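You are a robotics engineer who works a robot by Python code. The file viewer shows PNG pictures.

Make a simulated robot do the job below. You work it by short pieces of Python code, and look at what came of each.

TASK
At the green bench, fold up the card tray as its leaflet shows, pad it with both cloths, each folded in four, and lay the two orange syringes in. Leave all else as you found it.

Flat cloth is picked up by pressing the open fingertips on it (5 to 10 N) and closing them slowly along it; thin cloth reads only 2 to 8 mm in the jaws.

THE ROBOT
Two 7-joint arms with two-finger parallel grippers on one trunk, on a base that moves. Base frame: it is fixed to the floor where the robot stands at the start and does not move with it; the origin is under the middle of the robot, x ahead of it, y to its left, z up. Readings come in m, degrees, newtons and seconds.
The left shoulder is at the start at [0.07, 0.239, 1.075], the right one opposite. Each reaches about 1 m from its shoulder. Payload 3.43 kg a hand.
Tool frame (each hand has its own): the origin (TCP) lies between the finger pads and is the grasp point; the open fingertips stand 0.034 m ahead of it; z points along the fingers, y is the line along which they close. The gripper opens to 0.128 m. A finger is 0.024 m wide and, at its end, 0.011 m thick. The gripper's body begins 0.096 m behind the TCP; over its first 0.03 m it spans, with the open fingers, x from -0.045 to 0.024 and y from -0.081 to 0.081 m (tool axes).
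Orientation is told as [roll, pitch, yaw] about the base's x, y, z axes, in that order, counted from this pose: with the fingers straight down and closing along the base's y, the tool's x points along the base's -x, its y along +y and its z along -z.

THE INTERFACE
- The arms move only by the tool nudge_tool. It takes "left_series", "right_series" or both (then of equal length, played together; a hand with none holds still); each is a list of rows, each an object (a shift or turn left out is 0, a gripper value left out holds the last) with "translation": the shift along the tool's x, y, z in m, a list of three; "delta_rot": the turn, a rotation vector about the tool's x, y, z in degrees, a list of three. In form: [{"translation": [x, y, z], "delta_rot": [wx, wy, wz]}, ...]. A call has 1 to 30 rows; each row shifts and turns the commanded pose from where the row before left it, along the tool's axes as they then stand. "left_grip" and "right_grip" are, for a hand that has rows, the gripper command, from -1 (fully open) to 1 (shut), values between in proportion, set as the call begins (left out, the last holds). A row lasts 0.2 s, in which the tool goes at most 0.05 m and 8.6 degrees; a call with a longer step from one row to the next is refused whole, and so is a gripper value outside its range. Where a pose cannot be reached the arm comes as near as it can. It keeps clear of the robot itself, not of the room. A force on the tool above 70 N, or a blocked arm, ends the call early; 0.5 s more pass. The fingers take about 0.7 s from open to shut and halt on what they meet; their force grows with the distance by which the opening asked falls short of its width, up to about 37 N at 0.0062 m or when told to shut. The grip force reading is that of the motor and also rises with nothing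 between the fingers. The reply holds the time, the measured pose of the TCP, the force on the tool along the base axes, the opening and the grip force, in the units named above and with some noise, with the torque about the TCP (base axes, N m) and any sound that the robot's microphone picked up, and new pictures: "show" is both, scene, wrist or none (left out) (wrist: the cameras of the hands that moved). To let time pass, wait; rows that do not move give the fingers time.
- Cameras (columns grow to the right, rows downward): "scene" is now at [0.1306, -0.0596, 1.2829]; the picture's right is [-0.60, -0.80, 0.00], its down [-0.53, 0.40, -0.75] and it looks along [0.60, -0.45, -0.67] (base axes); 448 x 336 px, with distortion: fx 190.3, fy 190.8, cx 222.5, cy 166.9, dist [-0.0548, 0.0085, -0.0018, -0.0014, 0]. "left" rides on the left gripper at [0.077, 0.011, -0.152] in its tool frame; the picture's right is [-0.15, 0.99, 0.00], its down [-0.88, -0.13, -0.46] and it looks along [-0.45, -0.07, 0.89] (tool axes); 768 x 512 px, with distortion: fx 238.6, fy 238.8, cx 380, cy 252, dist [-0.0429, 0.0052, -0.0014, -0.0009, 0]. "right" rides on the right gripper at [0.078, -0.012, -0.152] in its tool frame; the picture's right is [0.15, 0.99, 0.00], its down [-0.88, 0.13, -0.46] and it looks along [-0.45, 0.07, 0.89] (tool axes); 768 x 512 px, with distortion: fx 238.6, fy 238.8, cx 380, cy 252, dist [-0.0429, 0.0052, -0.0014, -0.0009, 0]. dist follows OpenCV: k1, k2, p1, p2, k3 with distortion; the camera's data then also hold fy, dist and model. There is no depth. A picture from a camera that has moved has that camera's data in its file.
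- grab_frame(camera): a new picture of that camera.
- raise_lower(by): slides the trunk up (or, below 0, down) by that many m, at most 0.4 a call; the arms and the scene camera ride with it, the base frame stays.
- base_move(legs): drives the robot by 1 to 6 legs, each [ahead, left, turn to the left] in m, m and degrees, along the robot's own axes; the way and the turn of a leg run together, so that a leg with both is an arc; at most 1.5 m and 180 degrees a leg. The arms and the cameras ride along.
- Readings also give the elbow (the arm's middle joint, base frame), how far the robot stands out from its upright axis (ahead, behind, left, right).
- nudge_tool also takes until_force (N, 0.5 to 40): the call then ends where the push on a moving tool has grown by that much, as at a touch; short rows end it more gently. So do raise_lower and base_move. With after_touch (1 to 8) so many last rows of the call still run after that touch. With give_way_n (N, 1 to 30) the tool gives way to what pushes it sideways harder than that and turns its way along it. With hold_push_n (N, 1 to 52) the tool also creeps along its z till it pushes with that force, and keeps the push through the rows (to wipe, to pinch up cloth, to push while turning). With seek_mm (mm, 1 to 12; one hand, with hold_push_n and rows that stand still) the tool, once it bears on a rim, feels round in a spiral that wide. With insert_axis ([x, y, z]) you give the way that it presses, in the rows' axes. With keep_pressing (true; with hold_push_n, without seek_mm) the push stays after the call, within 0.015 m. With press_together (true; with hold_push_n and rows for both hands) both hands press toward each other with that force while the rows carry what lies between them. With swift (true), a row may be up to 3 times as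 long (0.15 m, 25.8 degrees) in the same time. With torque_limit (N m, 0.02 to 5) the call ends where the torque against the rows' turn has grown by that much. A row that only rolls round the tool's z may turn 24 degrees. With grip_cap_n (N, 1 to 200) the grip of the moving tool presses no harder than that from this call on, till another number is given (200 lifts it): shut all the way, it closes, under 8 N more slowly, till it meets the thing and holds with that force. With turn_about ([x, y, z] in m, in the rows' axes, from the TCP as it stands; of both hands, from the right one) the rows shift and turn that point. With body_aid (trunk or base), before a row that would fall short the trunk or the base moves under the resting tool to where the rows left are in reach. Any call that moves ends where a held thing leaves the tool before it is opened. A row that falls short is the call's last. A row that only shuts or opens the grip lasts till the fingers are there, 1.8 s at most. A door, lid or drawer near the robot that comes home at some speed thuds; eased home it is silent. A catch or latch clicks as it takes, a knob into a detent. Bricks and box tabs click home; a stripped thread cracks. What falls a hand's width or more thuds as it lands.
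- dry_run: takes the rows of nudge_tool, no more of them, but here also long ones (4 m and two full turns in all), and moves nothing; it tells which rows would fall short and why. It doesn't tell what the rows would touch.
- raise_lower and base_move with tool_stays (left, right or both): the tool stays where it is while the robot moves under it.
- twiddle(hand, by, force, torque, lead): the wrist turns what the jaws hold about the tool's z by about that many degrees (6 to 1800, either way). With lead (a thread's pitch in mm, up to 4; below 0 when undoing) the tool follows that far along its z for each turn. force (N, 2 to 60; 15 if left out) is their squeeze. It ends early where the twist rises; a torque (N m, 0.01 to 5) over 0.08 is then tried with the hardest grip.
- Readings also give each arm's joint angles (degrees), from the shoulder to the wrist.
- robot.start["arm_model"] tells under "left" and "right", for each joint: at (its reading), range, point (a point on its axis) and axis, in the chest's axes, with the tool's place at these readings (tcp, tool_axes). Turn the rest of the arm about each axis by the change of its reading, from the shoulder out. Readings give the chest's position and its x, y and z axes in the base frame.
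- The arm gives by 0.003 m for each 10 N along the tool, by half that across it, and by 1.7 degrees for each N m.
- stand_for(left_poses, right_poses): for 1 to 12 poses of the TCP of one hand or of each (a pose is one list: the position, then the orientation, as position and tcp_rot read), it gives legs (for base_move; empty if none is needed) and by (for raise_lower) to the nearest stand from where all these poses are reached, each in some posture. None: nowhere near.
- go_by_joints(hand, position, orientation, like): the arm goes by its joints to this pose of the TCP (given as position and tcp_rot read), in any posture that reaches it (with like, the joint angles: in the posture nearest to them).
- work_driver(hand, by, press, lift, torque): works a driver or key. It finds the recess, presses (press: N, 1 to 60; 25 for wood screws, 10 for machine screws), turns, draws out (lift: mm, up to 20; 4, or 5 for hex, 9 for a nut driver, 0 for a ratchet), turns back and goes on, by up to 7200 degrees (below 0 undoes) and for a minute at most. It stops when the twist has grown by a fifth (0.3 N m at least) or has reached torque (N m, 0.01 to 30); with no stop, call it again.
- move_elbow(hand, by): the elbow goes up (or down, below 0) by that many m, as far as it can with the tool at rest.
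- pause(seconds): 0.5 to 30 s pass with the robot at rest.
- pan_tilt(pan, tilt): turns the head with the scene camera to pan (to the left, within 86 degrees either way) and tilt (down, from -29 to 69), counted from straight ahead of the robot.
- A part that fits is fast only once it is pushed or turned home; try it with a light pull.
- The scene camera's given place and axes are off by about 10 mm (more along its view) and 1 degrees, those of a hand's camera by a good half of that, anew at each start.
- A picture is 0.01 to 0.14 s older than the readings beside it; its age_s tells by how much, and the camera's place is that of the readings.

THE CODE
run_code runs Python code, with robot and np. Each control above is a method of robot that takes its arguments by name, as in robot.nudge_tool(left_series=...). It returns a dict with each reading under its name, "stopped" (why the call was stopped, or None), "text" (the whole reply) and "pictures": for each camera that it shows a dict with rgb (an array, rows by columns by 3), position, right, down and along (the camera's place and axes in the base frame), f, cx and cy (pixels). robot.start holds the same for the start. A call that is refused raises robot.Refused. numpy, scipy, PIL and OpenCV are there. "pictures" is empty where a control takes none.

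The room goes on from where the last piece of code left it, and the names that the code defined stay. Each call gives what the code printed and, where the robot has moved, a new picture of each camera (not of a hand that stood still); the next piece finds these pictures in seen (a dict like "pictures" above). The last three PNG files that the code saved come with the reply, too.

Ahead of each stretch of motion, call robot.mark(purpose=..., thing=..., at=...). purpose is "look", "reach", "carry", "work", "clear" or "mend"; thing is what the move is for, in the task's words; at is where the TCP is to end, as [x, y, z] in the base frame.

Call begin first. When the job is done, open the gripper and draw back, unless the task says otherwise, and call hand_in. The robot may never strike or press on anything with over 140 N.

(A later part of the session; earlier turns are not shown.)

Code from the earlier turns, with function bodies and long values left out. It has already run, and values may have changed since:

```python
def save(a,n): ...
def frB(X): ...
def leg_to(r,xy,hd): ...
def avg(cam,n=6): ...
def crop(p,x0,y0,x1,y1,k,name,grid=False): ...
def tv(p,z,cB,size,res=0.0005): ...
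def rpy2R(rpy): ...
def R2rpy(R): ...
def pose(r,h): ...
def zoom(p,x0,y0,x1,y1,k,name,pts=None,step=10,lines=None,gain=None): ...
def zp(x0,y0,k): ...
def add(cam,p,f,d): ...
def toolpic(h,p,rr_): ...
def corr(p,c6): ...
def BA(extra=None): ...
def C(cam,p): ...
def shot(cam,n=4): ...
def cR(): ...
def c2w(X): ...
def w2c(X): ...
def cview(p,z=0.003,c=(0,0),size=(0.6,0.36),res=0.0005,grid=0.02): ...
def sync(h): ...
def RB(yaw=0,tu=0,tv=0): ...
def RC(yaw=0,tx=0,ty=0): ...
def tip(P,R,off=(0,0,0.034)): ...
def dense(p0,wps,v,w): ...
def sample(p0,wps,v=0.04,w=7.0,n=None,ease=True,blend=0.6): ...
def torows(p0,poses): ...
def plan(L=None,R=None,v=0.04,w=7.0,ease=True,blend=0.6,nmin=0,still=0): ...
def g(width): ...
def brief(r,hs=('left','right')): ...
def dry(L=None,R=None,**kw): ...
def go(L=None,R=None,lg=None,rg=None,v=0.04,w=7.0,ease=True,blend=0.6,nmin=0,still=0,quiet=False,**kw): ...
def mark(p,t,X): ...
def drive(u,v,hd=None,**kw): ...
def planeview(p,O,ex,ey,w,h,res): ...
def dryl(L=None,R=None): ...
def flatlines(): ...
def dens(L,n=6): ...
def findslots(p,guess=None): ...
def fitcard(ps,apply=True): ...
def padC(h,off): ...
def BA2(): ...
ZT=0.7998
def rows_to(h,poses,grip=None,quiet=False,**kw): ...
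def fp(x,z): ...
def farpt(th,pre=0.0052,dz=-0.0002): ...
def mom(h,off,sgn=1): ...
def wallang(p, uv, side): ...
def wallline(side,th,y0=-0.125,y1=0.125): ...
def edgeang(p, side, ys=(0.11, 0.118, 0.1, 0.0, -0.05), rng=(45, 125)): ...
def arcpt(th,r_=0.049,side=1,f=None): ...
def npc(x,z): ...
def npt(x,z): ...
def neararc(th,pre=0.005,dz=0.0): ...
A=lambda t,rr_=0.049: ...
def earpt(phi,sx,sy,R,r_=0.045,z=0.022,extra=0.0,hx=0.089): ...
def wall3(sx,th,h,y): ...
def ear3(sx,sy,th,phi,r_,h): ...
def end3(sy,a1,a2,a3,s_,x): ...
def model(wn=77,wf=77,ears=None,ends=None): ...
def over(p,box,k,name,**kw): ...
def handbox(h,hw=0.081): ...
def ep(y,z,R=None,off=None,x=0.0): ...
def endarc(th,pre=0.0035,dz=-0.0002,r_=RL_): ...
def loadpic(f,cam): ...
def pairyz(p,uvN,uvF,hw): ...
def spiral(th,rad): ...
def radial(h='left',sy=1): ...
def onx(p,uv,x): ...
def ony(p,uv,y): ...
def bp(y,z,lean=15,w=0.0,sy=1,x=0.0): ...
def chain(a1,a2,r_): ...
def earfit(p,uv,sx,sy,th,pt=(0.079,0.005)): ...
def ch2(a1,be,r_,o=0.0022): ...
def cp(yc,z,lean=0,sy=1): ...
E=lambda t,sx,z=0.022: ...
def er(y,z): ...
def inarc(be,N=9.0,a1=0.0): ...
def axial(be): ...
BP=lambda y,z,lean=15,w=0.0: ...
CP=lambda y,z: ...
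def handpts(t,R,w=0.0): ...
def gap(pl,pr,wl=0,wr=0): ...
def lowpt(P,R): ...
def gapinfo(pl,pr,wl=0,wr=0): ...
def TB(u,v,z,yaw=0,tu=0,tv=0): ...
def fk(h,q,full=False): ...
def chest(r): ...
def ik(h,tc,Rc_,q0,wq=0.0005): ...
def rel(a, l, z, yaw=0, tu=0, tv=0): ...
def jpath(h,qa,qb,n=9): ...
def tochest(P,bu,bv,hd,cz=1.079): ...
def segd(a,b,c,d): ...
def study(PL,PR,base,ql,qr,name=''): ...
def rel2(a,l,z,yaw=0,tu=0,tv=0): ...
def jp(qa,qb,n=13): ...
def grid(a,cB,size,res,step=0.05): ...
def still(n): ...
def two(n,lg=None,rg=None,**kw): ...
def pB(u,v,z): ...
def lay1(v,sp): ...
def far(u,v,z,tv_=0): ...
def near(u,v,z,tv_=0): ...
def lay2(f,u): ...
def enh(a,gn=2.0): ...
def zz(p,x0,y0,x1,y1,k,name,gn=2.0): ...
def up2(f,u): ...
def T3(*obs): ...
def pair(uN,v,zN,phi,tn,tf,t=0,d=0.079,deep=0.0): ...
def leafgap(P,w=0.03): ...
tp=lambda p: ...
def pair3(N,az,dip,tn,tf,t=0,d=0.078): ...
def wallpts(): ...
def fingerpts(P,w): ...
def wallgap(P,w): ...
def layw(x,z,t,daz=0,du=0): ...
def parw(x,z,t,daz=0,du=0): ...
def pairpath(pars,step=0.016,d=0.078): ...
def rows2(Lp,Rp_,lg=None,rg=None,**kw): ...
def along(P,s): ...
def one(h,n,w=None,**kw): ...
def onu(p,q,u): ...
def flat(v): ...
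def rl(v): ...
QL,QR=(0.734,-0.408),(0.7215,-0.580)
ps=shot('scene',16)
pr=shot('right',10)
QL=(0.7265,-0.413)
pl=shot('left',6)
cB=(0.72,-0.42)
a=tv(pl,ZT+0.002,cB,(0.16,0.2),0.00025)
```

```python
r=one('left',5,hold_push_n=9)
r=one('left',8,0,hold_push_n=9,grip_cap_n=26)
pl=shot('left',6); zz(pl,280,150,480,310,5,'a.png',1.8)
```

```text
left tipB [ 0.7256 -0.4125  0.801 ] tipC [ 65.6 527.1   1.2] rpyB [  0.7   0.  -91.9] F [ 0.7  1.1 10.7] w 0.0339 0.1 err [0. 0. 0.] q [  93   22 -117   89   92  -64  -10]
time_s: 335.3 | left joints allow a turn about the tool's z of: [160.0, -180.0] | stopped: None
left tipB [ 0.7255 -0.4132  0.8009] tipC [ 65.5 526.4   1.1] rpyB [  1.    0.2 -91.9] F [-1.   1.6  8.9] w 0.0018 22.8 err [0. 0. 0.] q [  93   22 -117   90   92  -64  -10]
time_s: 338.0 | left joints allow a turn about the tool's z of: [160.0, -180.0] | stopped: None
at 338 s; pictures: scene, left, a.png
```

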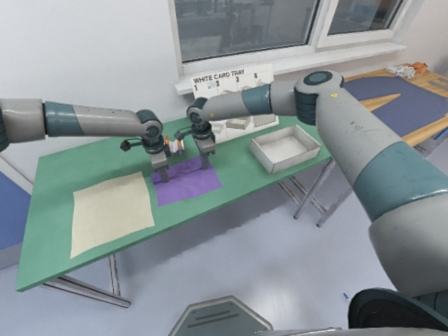

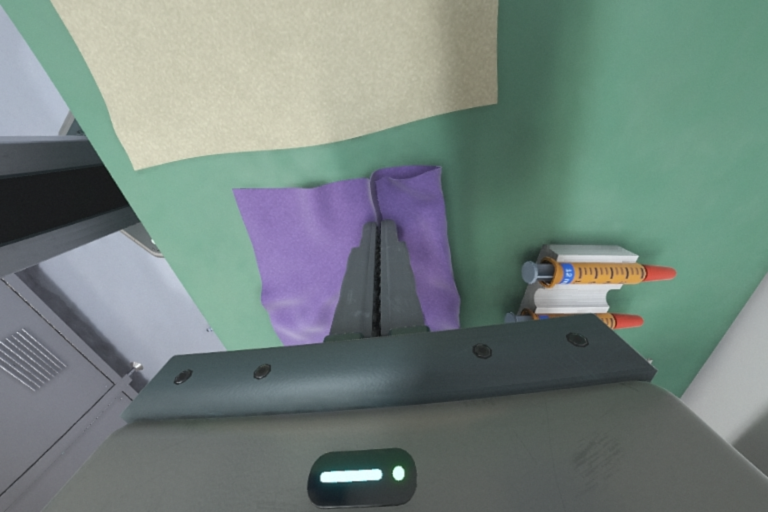

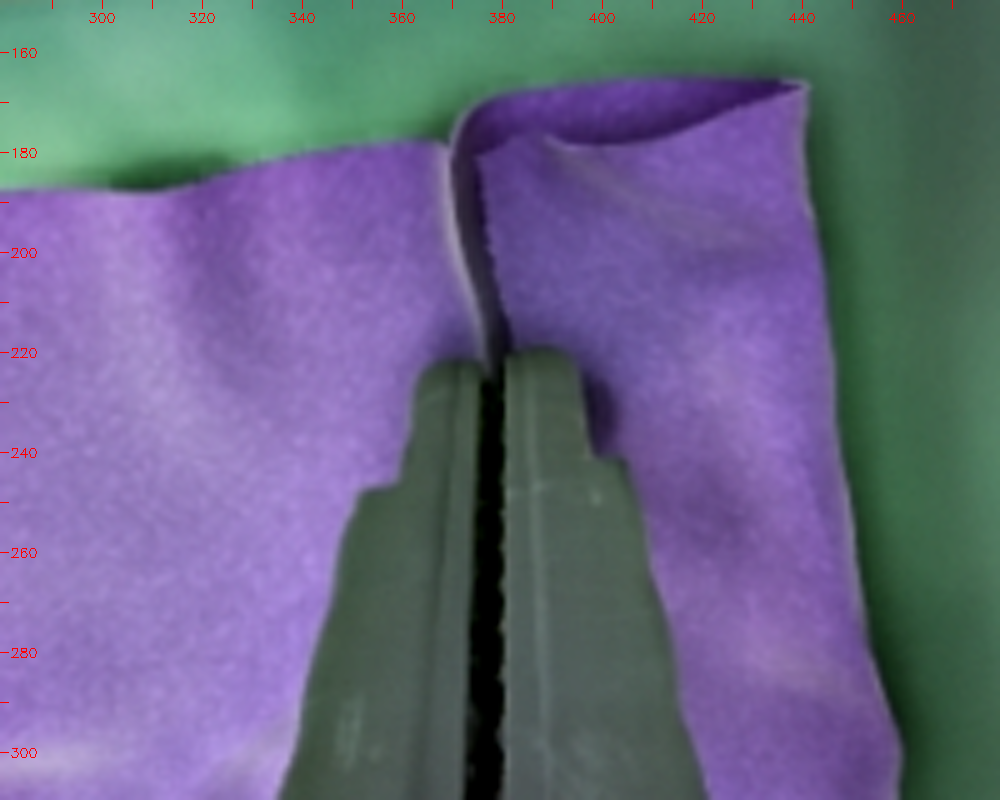

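```python
vL,vR=-0.4125,-0.5805
mark('work','purple cloth',TB(0.725,vL,0.155,-90))
r=go([TB(0.7255,-0.4132,0.012,-92)+(0.005,),TB(0.725,vL,0.155,-90)],[TB(0.7217,-0.5795,0.012,-92.5)+(0.005,),TB(0.725,vR,0.155,-90)],v=0.024)
ps=shot('scene',12); pr=shot('right',6); pl=shot('left',6)
zz(ps,130,110,230,190,10,'a.png',1.6); zz(pr,320,0,480,260,4,'b.png',1.6); zz(pl,320,130,440,250,8,'c.png',1.6)
```

```text
left tipB [ 0.725  -0.4121  0.9509] tipC [ 65.  527.5 151.1] rpyB [ -0.2   0.  -90.1] F [0.3 0.1 0.2] w 0.0018 22.9 err [ 0.1  0.4 -3.9] q [ 105   24 -111   93  103  -75  -11]
right tipB [ 0.7252 -0.5804  0.9521] tipC [ 67.8 359.2 152.3] rpyB [ -0.2  -0.2 -90.4] F [-0.  -0.3 -0.5] w 0.0018 22.8 err [ 0.3  0.2 -2.7] q [ 100   16 -106   79  -78   80  -44]
time_s: 340.9 | left joints allow a turn about the tool's z of: [160.0, -200.0] | right joints allow a turn about the tool's z of: [230.0, -120.0] | stopped: None
at 342 s; pictures: scene, right, left, a.png, b.png, c.png
```

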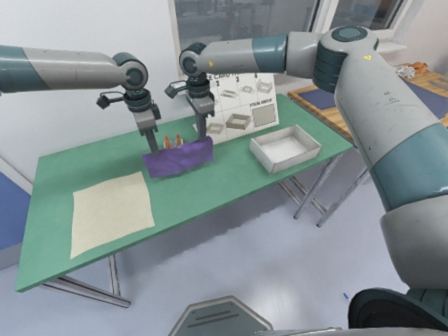

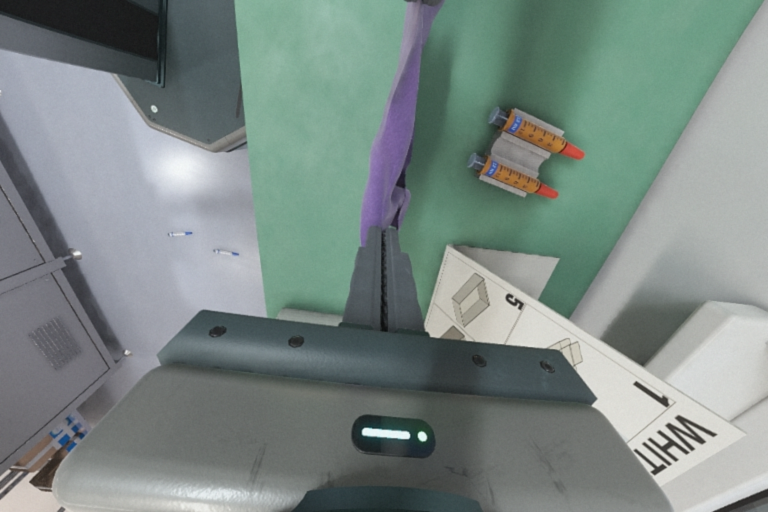

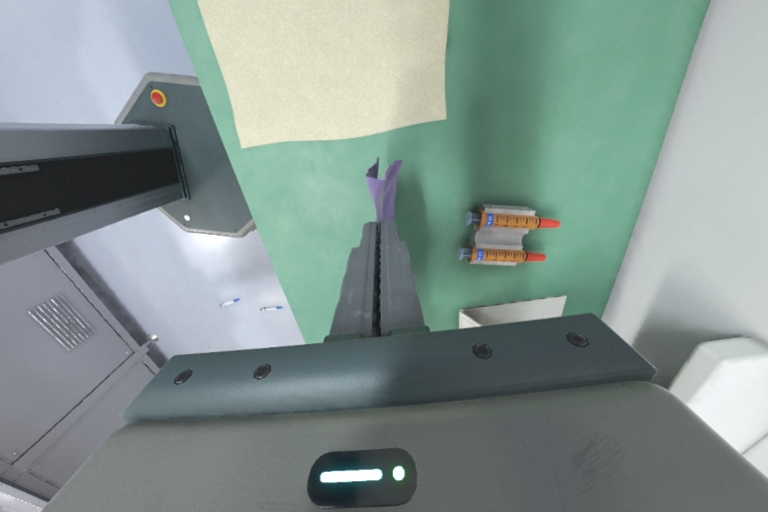

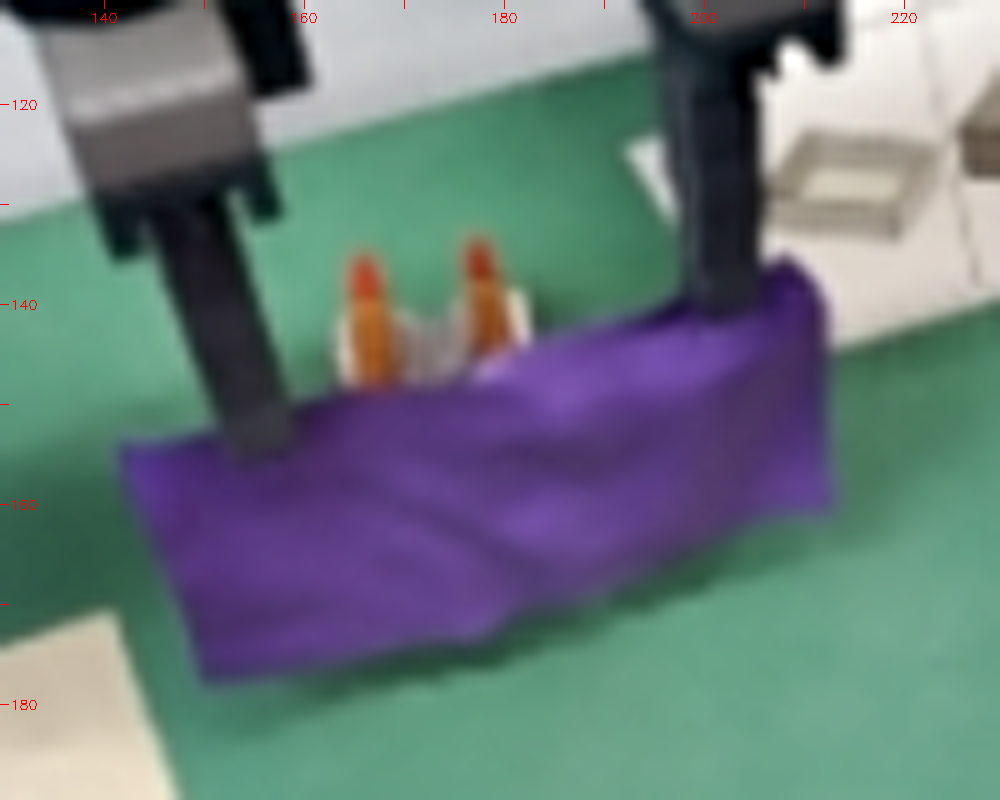

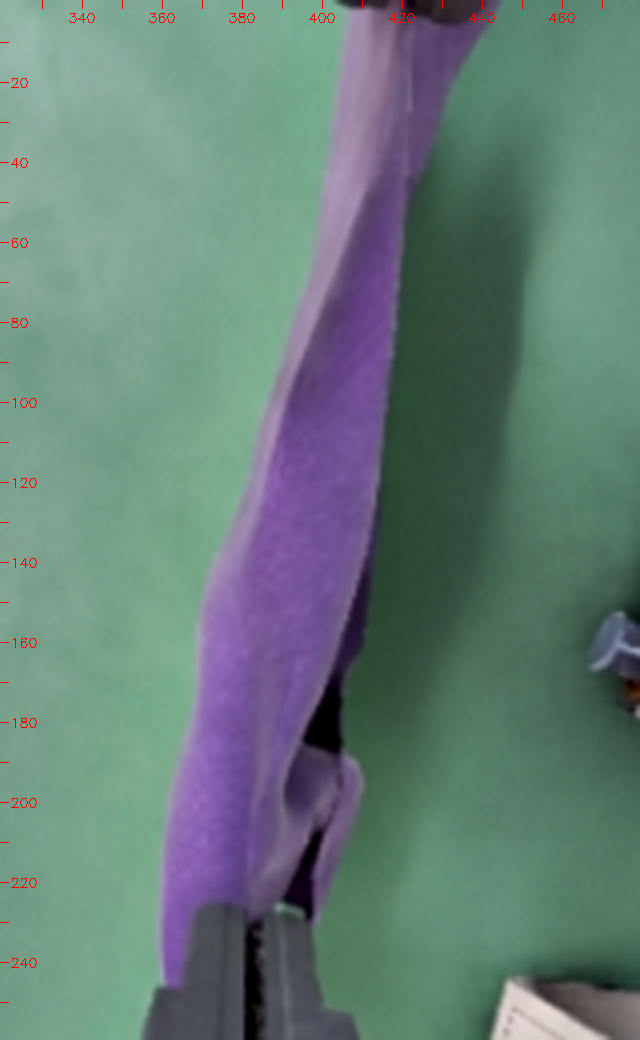

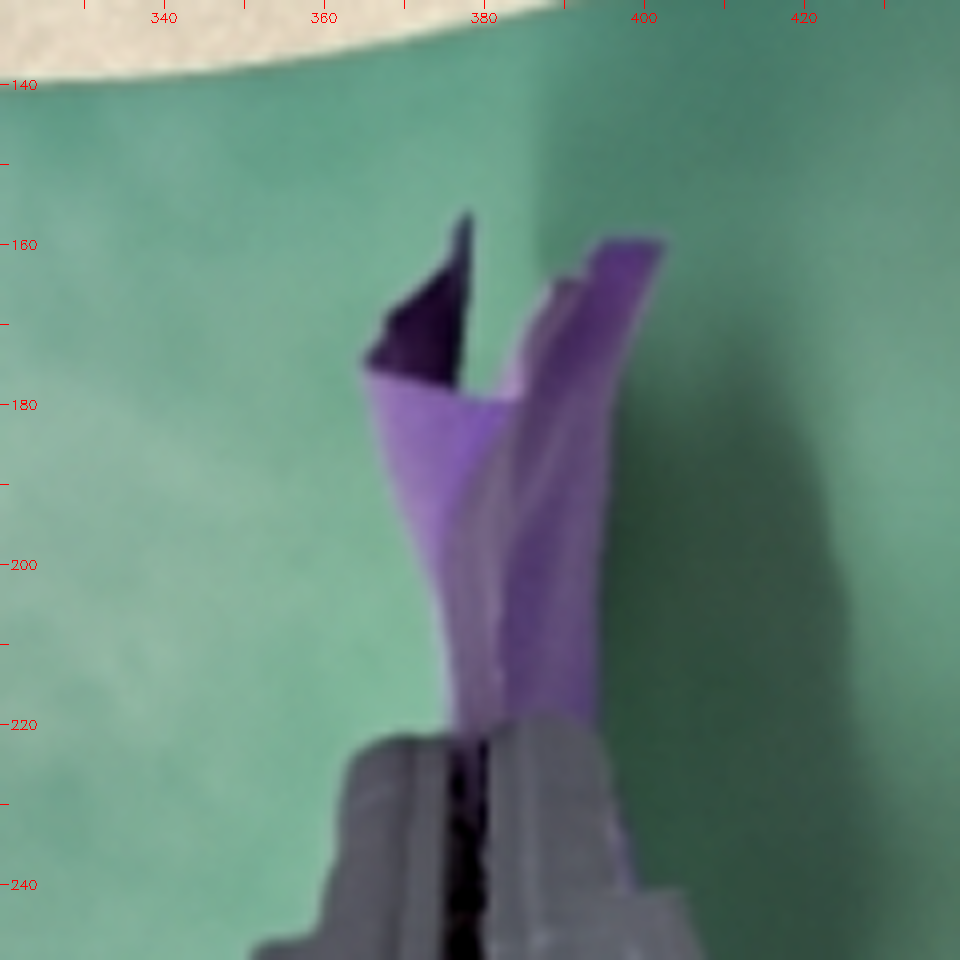

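```python
def dip(v): return [TB(0.695,v,0.122,-90),TB(0.74,v,0.075,-90,3),TB(0.792,v,0.028,-90,6)]
def undip(v): return [TB(0.772,v,0.06,-90,3),TB(0.742,v,0.105,-90),TB(0.735,v,0.15,-90)]
mark('mend','purple cloth',dip(vL)[-1])
r=go(dip(vL),dip(vR),v=0.022)
r=go(undip(vL),undip(vR),v=0.016)
ps=shot('scene',12); pr=shot('right',6); pl=shot('left',6)
zz(ps,130,110,230,190,10,'a.png',1.6); zz(pr,320,0,480,260,4,'b.png',1.6); zz(pl,320,130,440,250,8,'c.png',1.6)
```

```text
left tipB [ 0.7918 -0.4116  0.8237] tipC [131.7 529.1  23.9] rpyB [ -6.1  -0.2 -90.1] F [-0.3  0.6 -0.2] w 0.0018 22.3 err [-0.2  1.1 -4.1] q [  92   18 -112   68  106  -73  -29]
right tipB [ 0.792  -0.5809  0.8243] tipC [134.6 359.8  24.5] rpyB [ -6.2  -0.2 -90.1] F [-0.  -0.6 -0.3] w 0.0018 22.8 err [ 0.2 -0.3 -3.5] q [  87    1 -107   43  -77   82  -65]
time_s: 345.2 | left joints allow a turn about the tool's z of: [140.0, -210.0] | right joints allow a turn about the tool's z of: [240.0, -100.0] | stopped: None
left tipB [ 0.7354 -0.4115  0.9455] tipC [ 75.3 528.3 145.7] rpyB [ -0.4  -0.1 -90.2] F [-0.5  0.5  0.3] w 0.0018 22.4 err [ 0.6  1.1 -4.3] q [ 105   24 -111   91  104  -75  -13]
right tipB [ 0.7342 -0.5805  0.9466] tipC [ 76.8 359.3 146.8] rpyB [ -0.4  -0.1 -90.1] F [ 0.1 -0.8 -1.2] w 0.0018 22.0 err [-0.5  0.1 -3.2] q [ 100   15 -105   76  -78   81  -46]
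time_s: 347.6 | left joints allow a turn about the tool's z of: [160.0, -200.0] | right joints allow a turn about the tool's z of: [230.0, -120.0] | stopped: None
at 349 s; pictures: scene, right, left, a.png, b.png, c.png
```

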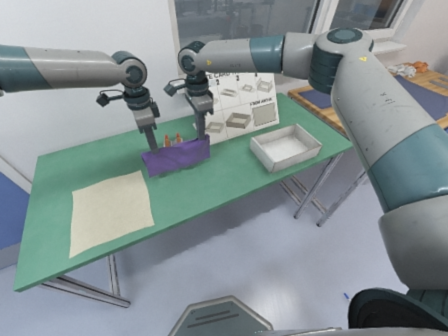

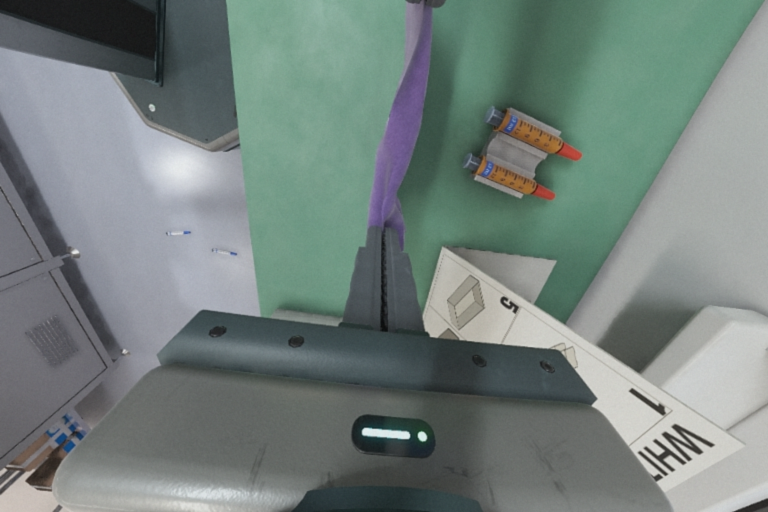

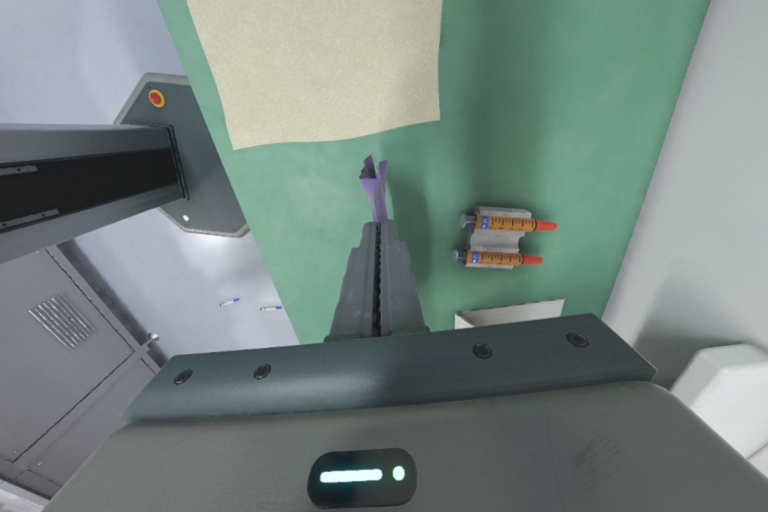

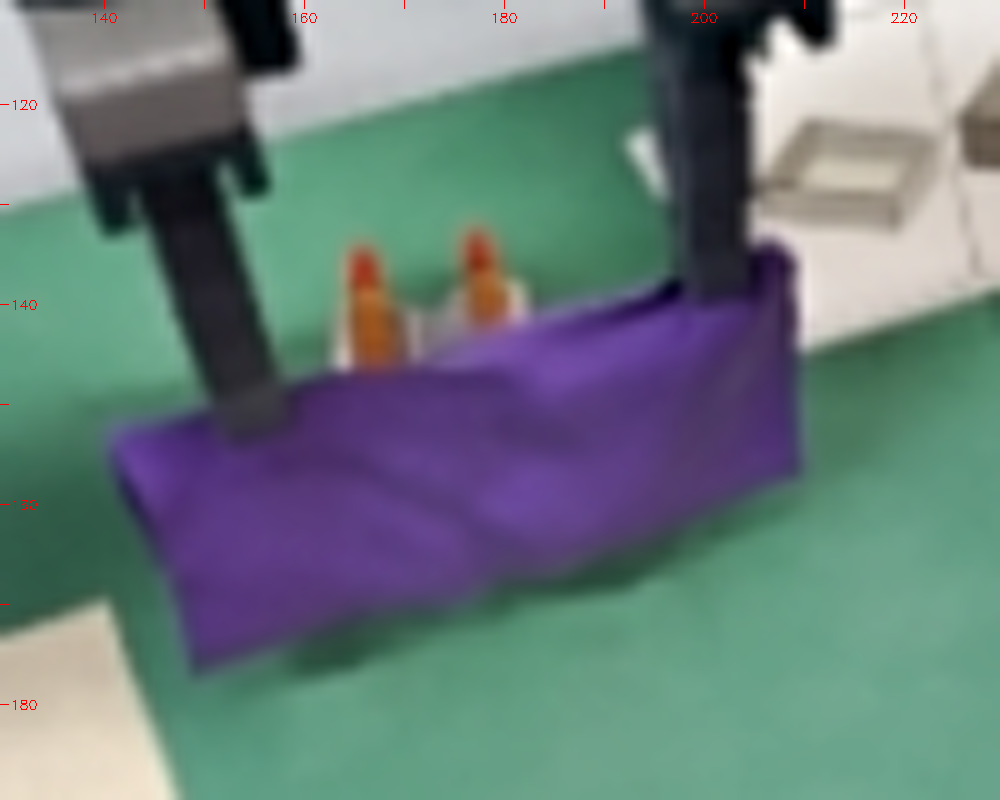

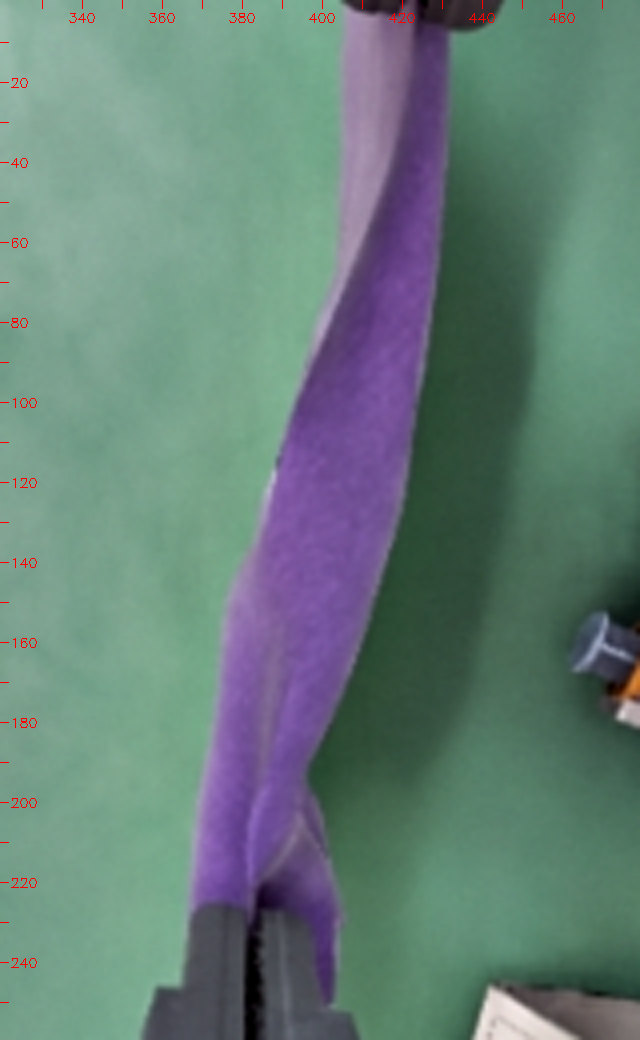

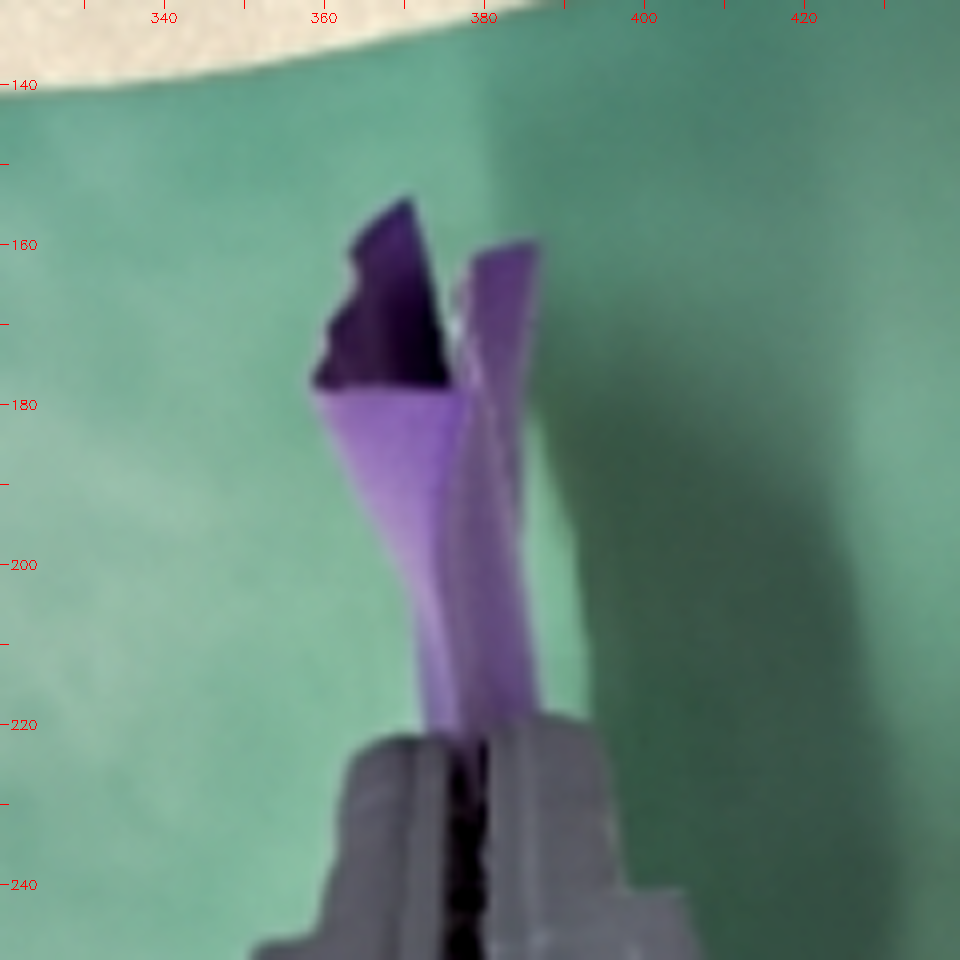

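```python
def lay1b(v): return [TB(0.733,v,0.118,-90,-6),TB(0.672,v,0.074,-90,-20),TB(0.627,v,0.037,-90,-31),TB(0.601,v,0.016,-90,-35)]
mark('work','purple cloth',lay1b(vL)[-1])
r=go(lay1b(vL),lay1b(vR),v=0.018,w=5)
ps=shot('scene',12); pr=shot('right',6); pl=shot('left',6)
cB=(0.66,-0.49)
a=tv(ps,ZT+0.003,cB,(0.34,0.22),0.0004); save(grid(enh(a,1.8),cB,0,0.0004,0.02),'a.png')
zz(pr,340,0,540,290,3,'b.png',1.8); zz(pl,340,130,500,330,5,'c.png',1.8)
```

```text
left tipB [ 0.6017 -0.4111  0.8113] tipC [-58.3 526.6  11.5] rpyB [ 34.7  -0.2 -90. ] F [-1.1 -2.3  0.6] w 0.0018 22.8 err [ 0.8  1.5 -4.4] q [  94   10 -128  129   46  -87   55]
right tipB [ 0.6002 -0.5811  0.8129] tipC [-57.2 356.7  13.1] rpyB [ 34.8  -0.3 -90.2] F [-1.3 -1.   0.1] w 0.0018 22.4 err [-0.7 -0.3 -2.9] q [  87   31 -119  130 -149   72   11]
time_s: 352.8 | left joints allow a turn about the tool's z of: [240.0, -150.0] | right joints allow a turn about the tool's z of: [220.0, -210.0] | stopped: None
at 353 s; pictures: scene, right, left, a.png, b.png, c.png
```

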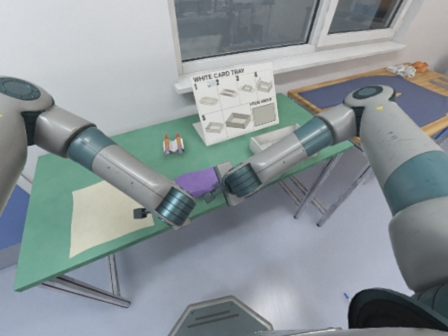

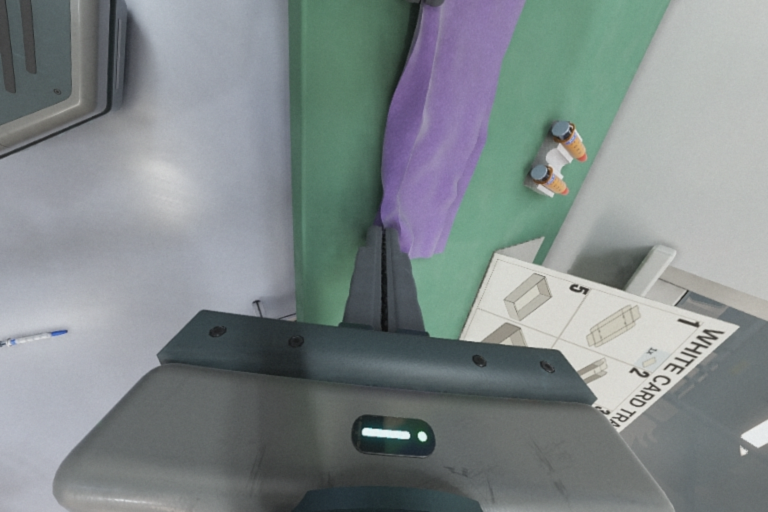

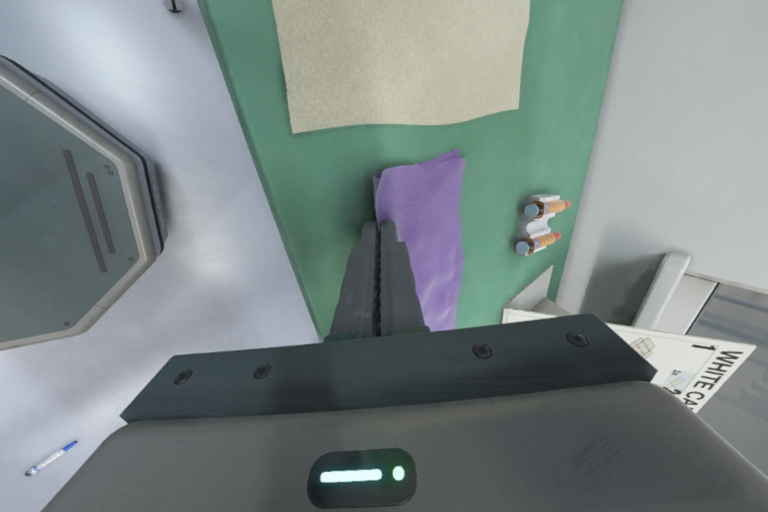

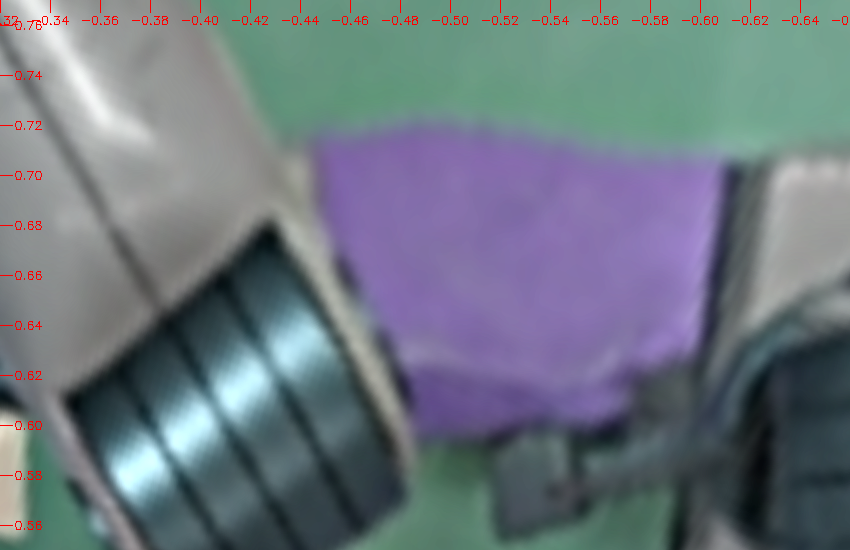

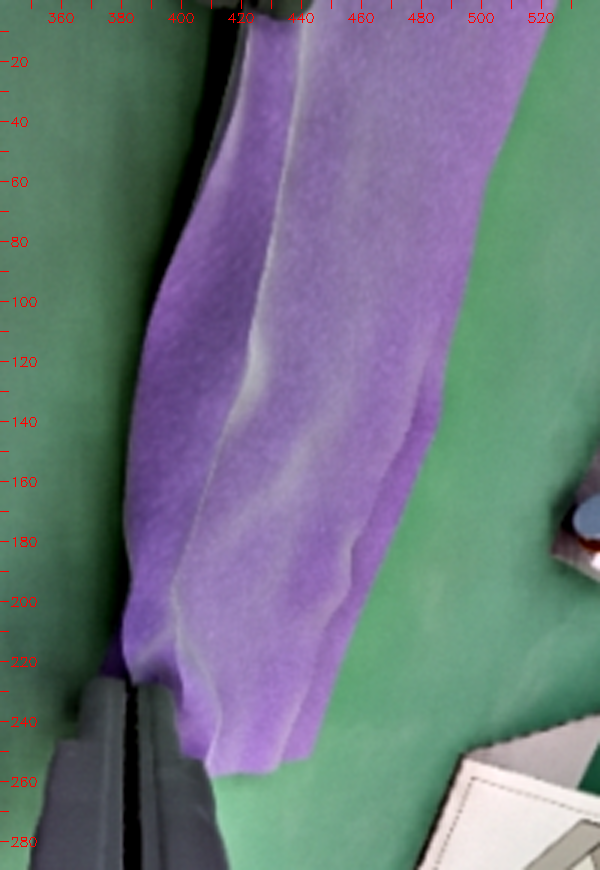

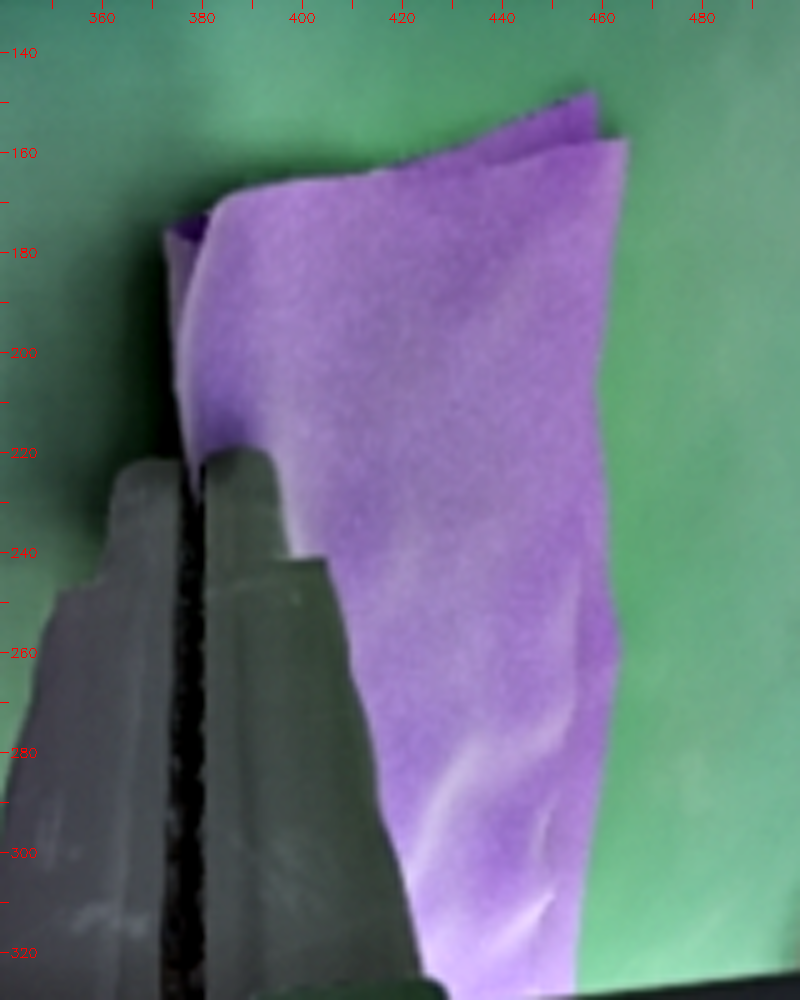

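```python
Lw=[TB(0.601,vL,0.019,-90,-35)+(0.0015,),TB(0.580,vL,0.048,-92,-33)+(0.02,),TB(0.66,-0.415,0.075,-145,-4)]
Rw=[TB(0.601,vR,0.019,-90,-35)+(0.0015,),TB(0.580,vR,0.048,-88,-33)+(0.02,),TB(0.58,-0.585,0.075,-35,-10)]
P=plan(Lw,Rw,v=0.03); print(min(gap(a,b,0.023,0.023) for a,b in zip(P['left'],P['right'])))
mark('clear','purple cloth',Lw[-1])
r=go(Lw,Rw,lg=0.023,rg=0.023,v=0.03,grip_cap_n=200)
ps=shot('scene',12); pr=shot('right',10); pl=shot('left',10)
cB=(0.65,-0.49)
a=tv(pr,ZT+0.003,cB,(0.32,0.2),0.0003); save(grid(enh(a,2),cB,0,0.0003,0.02),'a.png')
a=tv(pl,ZT+0.003,cB,(0.32,0.2),0.0003); save(grid(enh(a,2),cB,0,0.0003,0.02),'b.png')
a=tv(ps,ZT+0.003,cB,(0.32,0.2),0.0003); save(grid(enh(a,2),cB,0,0.0003,0.02),'c.png')
```

```text
0.02146474021017841
left tipB [ 0.6597 -0.4128  0.8711] tipC [ -0.3 525.8  71.3] rpyB [   2.4    2.9 -144.8] F [-0.8 -0.4  0.2] w 0.0228 0.1 err [-0.1  2.4 -3.7] q [ 107   21 -124  108   94  -60  -48]
right tipB [ 0.5798 -0.5843  0.8725] tipC [-77.6 353.1  72.7] rpyB [  5.7  -8.2 -35.6] F [-0.4 -0.6 -0.8] w 0.0228 0.1 err [-0.2  0.7 -2.3] q [ 108   25 -125  120 -100   57  -65]
time_s: 356.6 | left joints allow a turn about the tool's z of: [120.0, -230.0] | right joints allow a turn about the tool's z of: [240.0, -110.0] | stopped: None
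at 357 s; pictures: scene, right, left, a.png, b.png, c.png
```

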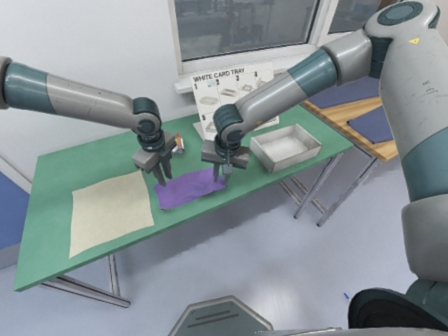

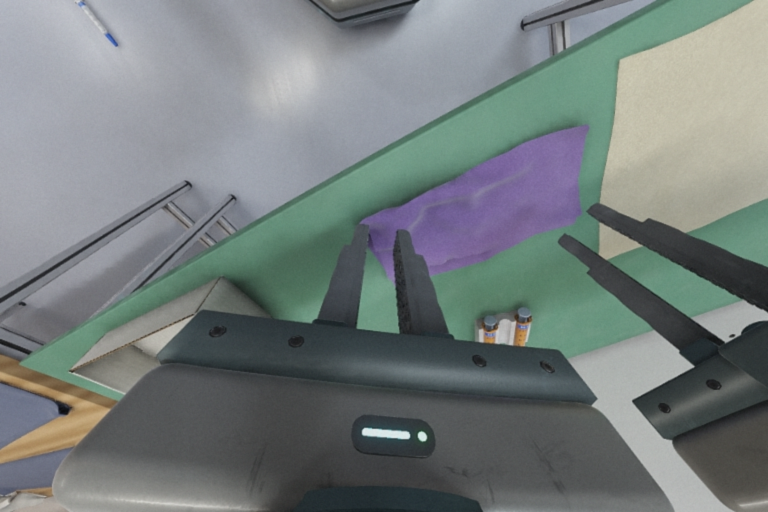

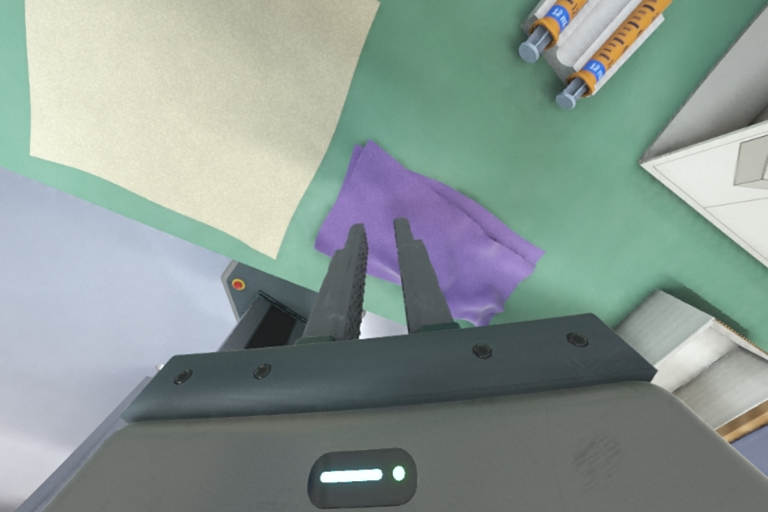

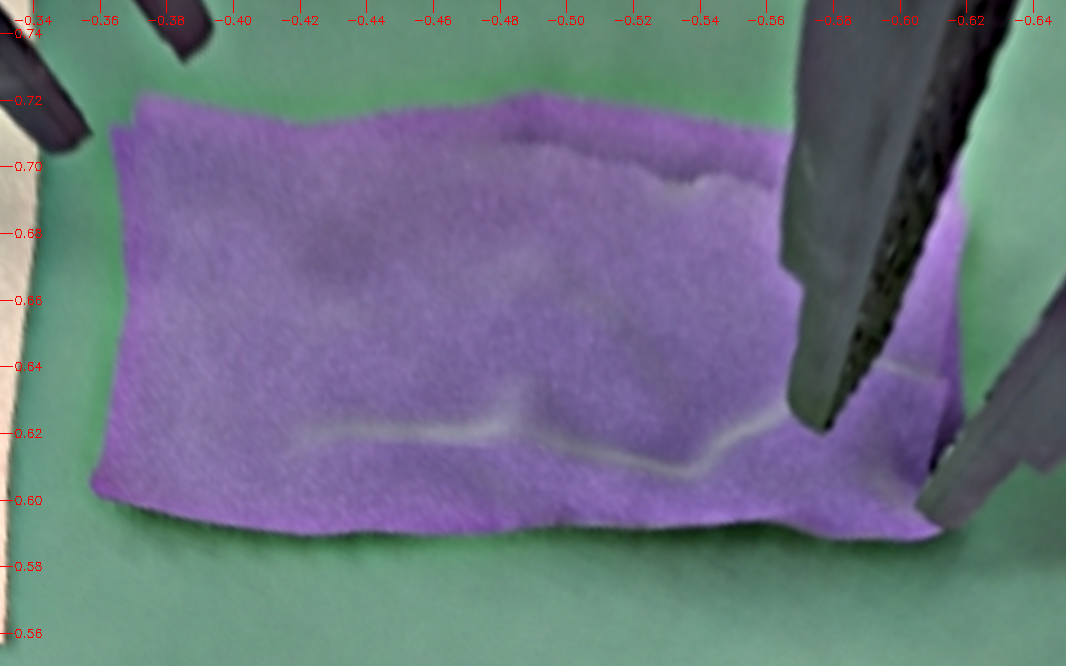

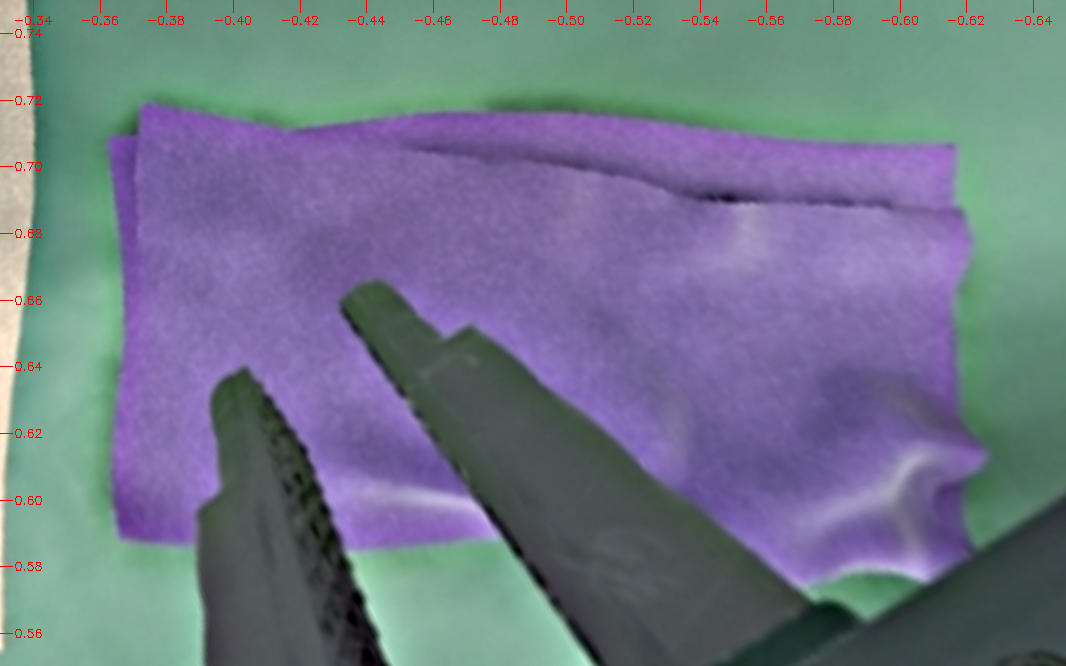

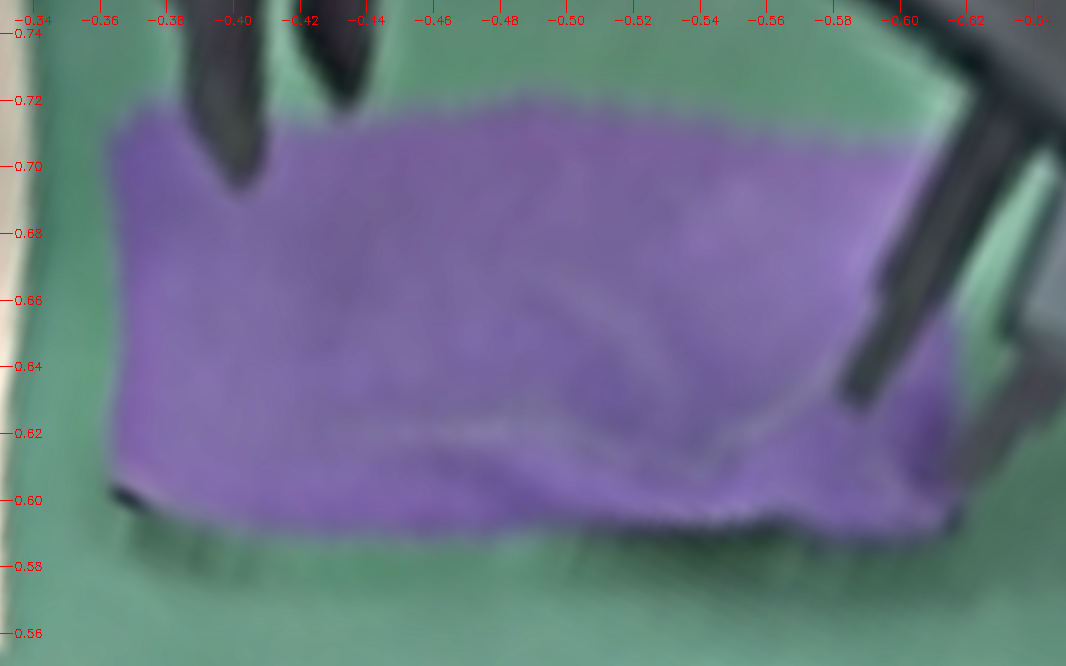

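```python
def far2(u,v,z,t=0,yaw=-183,ln=-0.5): return TB(u,v,z,yaw,ln,t)
def near2(u,v,z,t=0,yaw=0,ln=-3.5): return TB(u,v,z,yaw,ln,t)
uF,uN,vF,vN=0.716,0.598,-0.491,-0.491
Lp=[TB(0.71,-0.465,0.05,-174,0),far2(uF,vF,0.028),far2(uF,vF,0.011,0,-184)]
Rp_=[TB(0.59,-0.525,0.055,-8,-5),near2(uN,vN,0.034),near2(uN,vN,0.015)]
dry(Lp,Rp_,v=0.022)
P=plan(Lp,Rp_,v=0.022); gp=[float(round(gap(a,b,0.046,0.046),3)) for a,b in zip(P['left'],P['right'])]; print(gp)
if min(gp)>0.018:
    mark('reach','purple cloth',far2(uF,vF,0.001))
    r=go(Lp,Rp_,lg=0.046,rg=0.046,v=0.022)
    pr=shot('right',8); pl=shot('left',8)
    cB=(0.70,-0.491); a=tv(pl,ZT+0.002,cB,(0.16,0.10),0.00016); save(grid(enh(a,2),cB,0,0.00016,0.01),'a.png')
    cB=(0.605,-0.491); a=tv(pr,ZT+0.004,cB,(0.16,0.10),0.00016); save(grid(enh(a,2),cB,0,0.00016,0.01),'b.png')
```

```text
8 rows: every row is in reach
[0.064, 0.044, 0.038, 0.036, 0.036, 0.028, 0.025, 0.025]
left tipB [ 0.7163 -0.4891  0.8065] tipC [ 57.5 450.4   6.7] rpyB [  0.1   0.3 175.8] F [-0.2  0.5 -0.2] w 0.0459 0.1 err [ 0.5  2.  -4.3] q [  95   12 -118   82   99  -63 -102]
right tipB [ 0.5981 -0.4902  0.8116] tipC [-60.7 447.4  11.8] rpyB [-0.5 -3.4 -0.1] F [-0.3 -0.9  0.2] w 0.0456 0.1 err [ 0.2  1.1 -3.2] q [ 101   10 -124  106  -92   57 -100]
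time_s: 358.8 | left joints allow a turn about the tool's z of: [70.0, -280.0] | right joints allow a turn about the tool's z of: [160.0, -70.0] | stopped: None
at 359 s; pictures: scene, right, left, a.png, b.png
```

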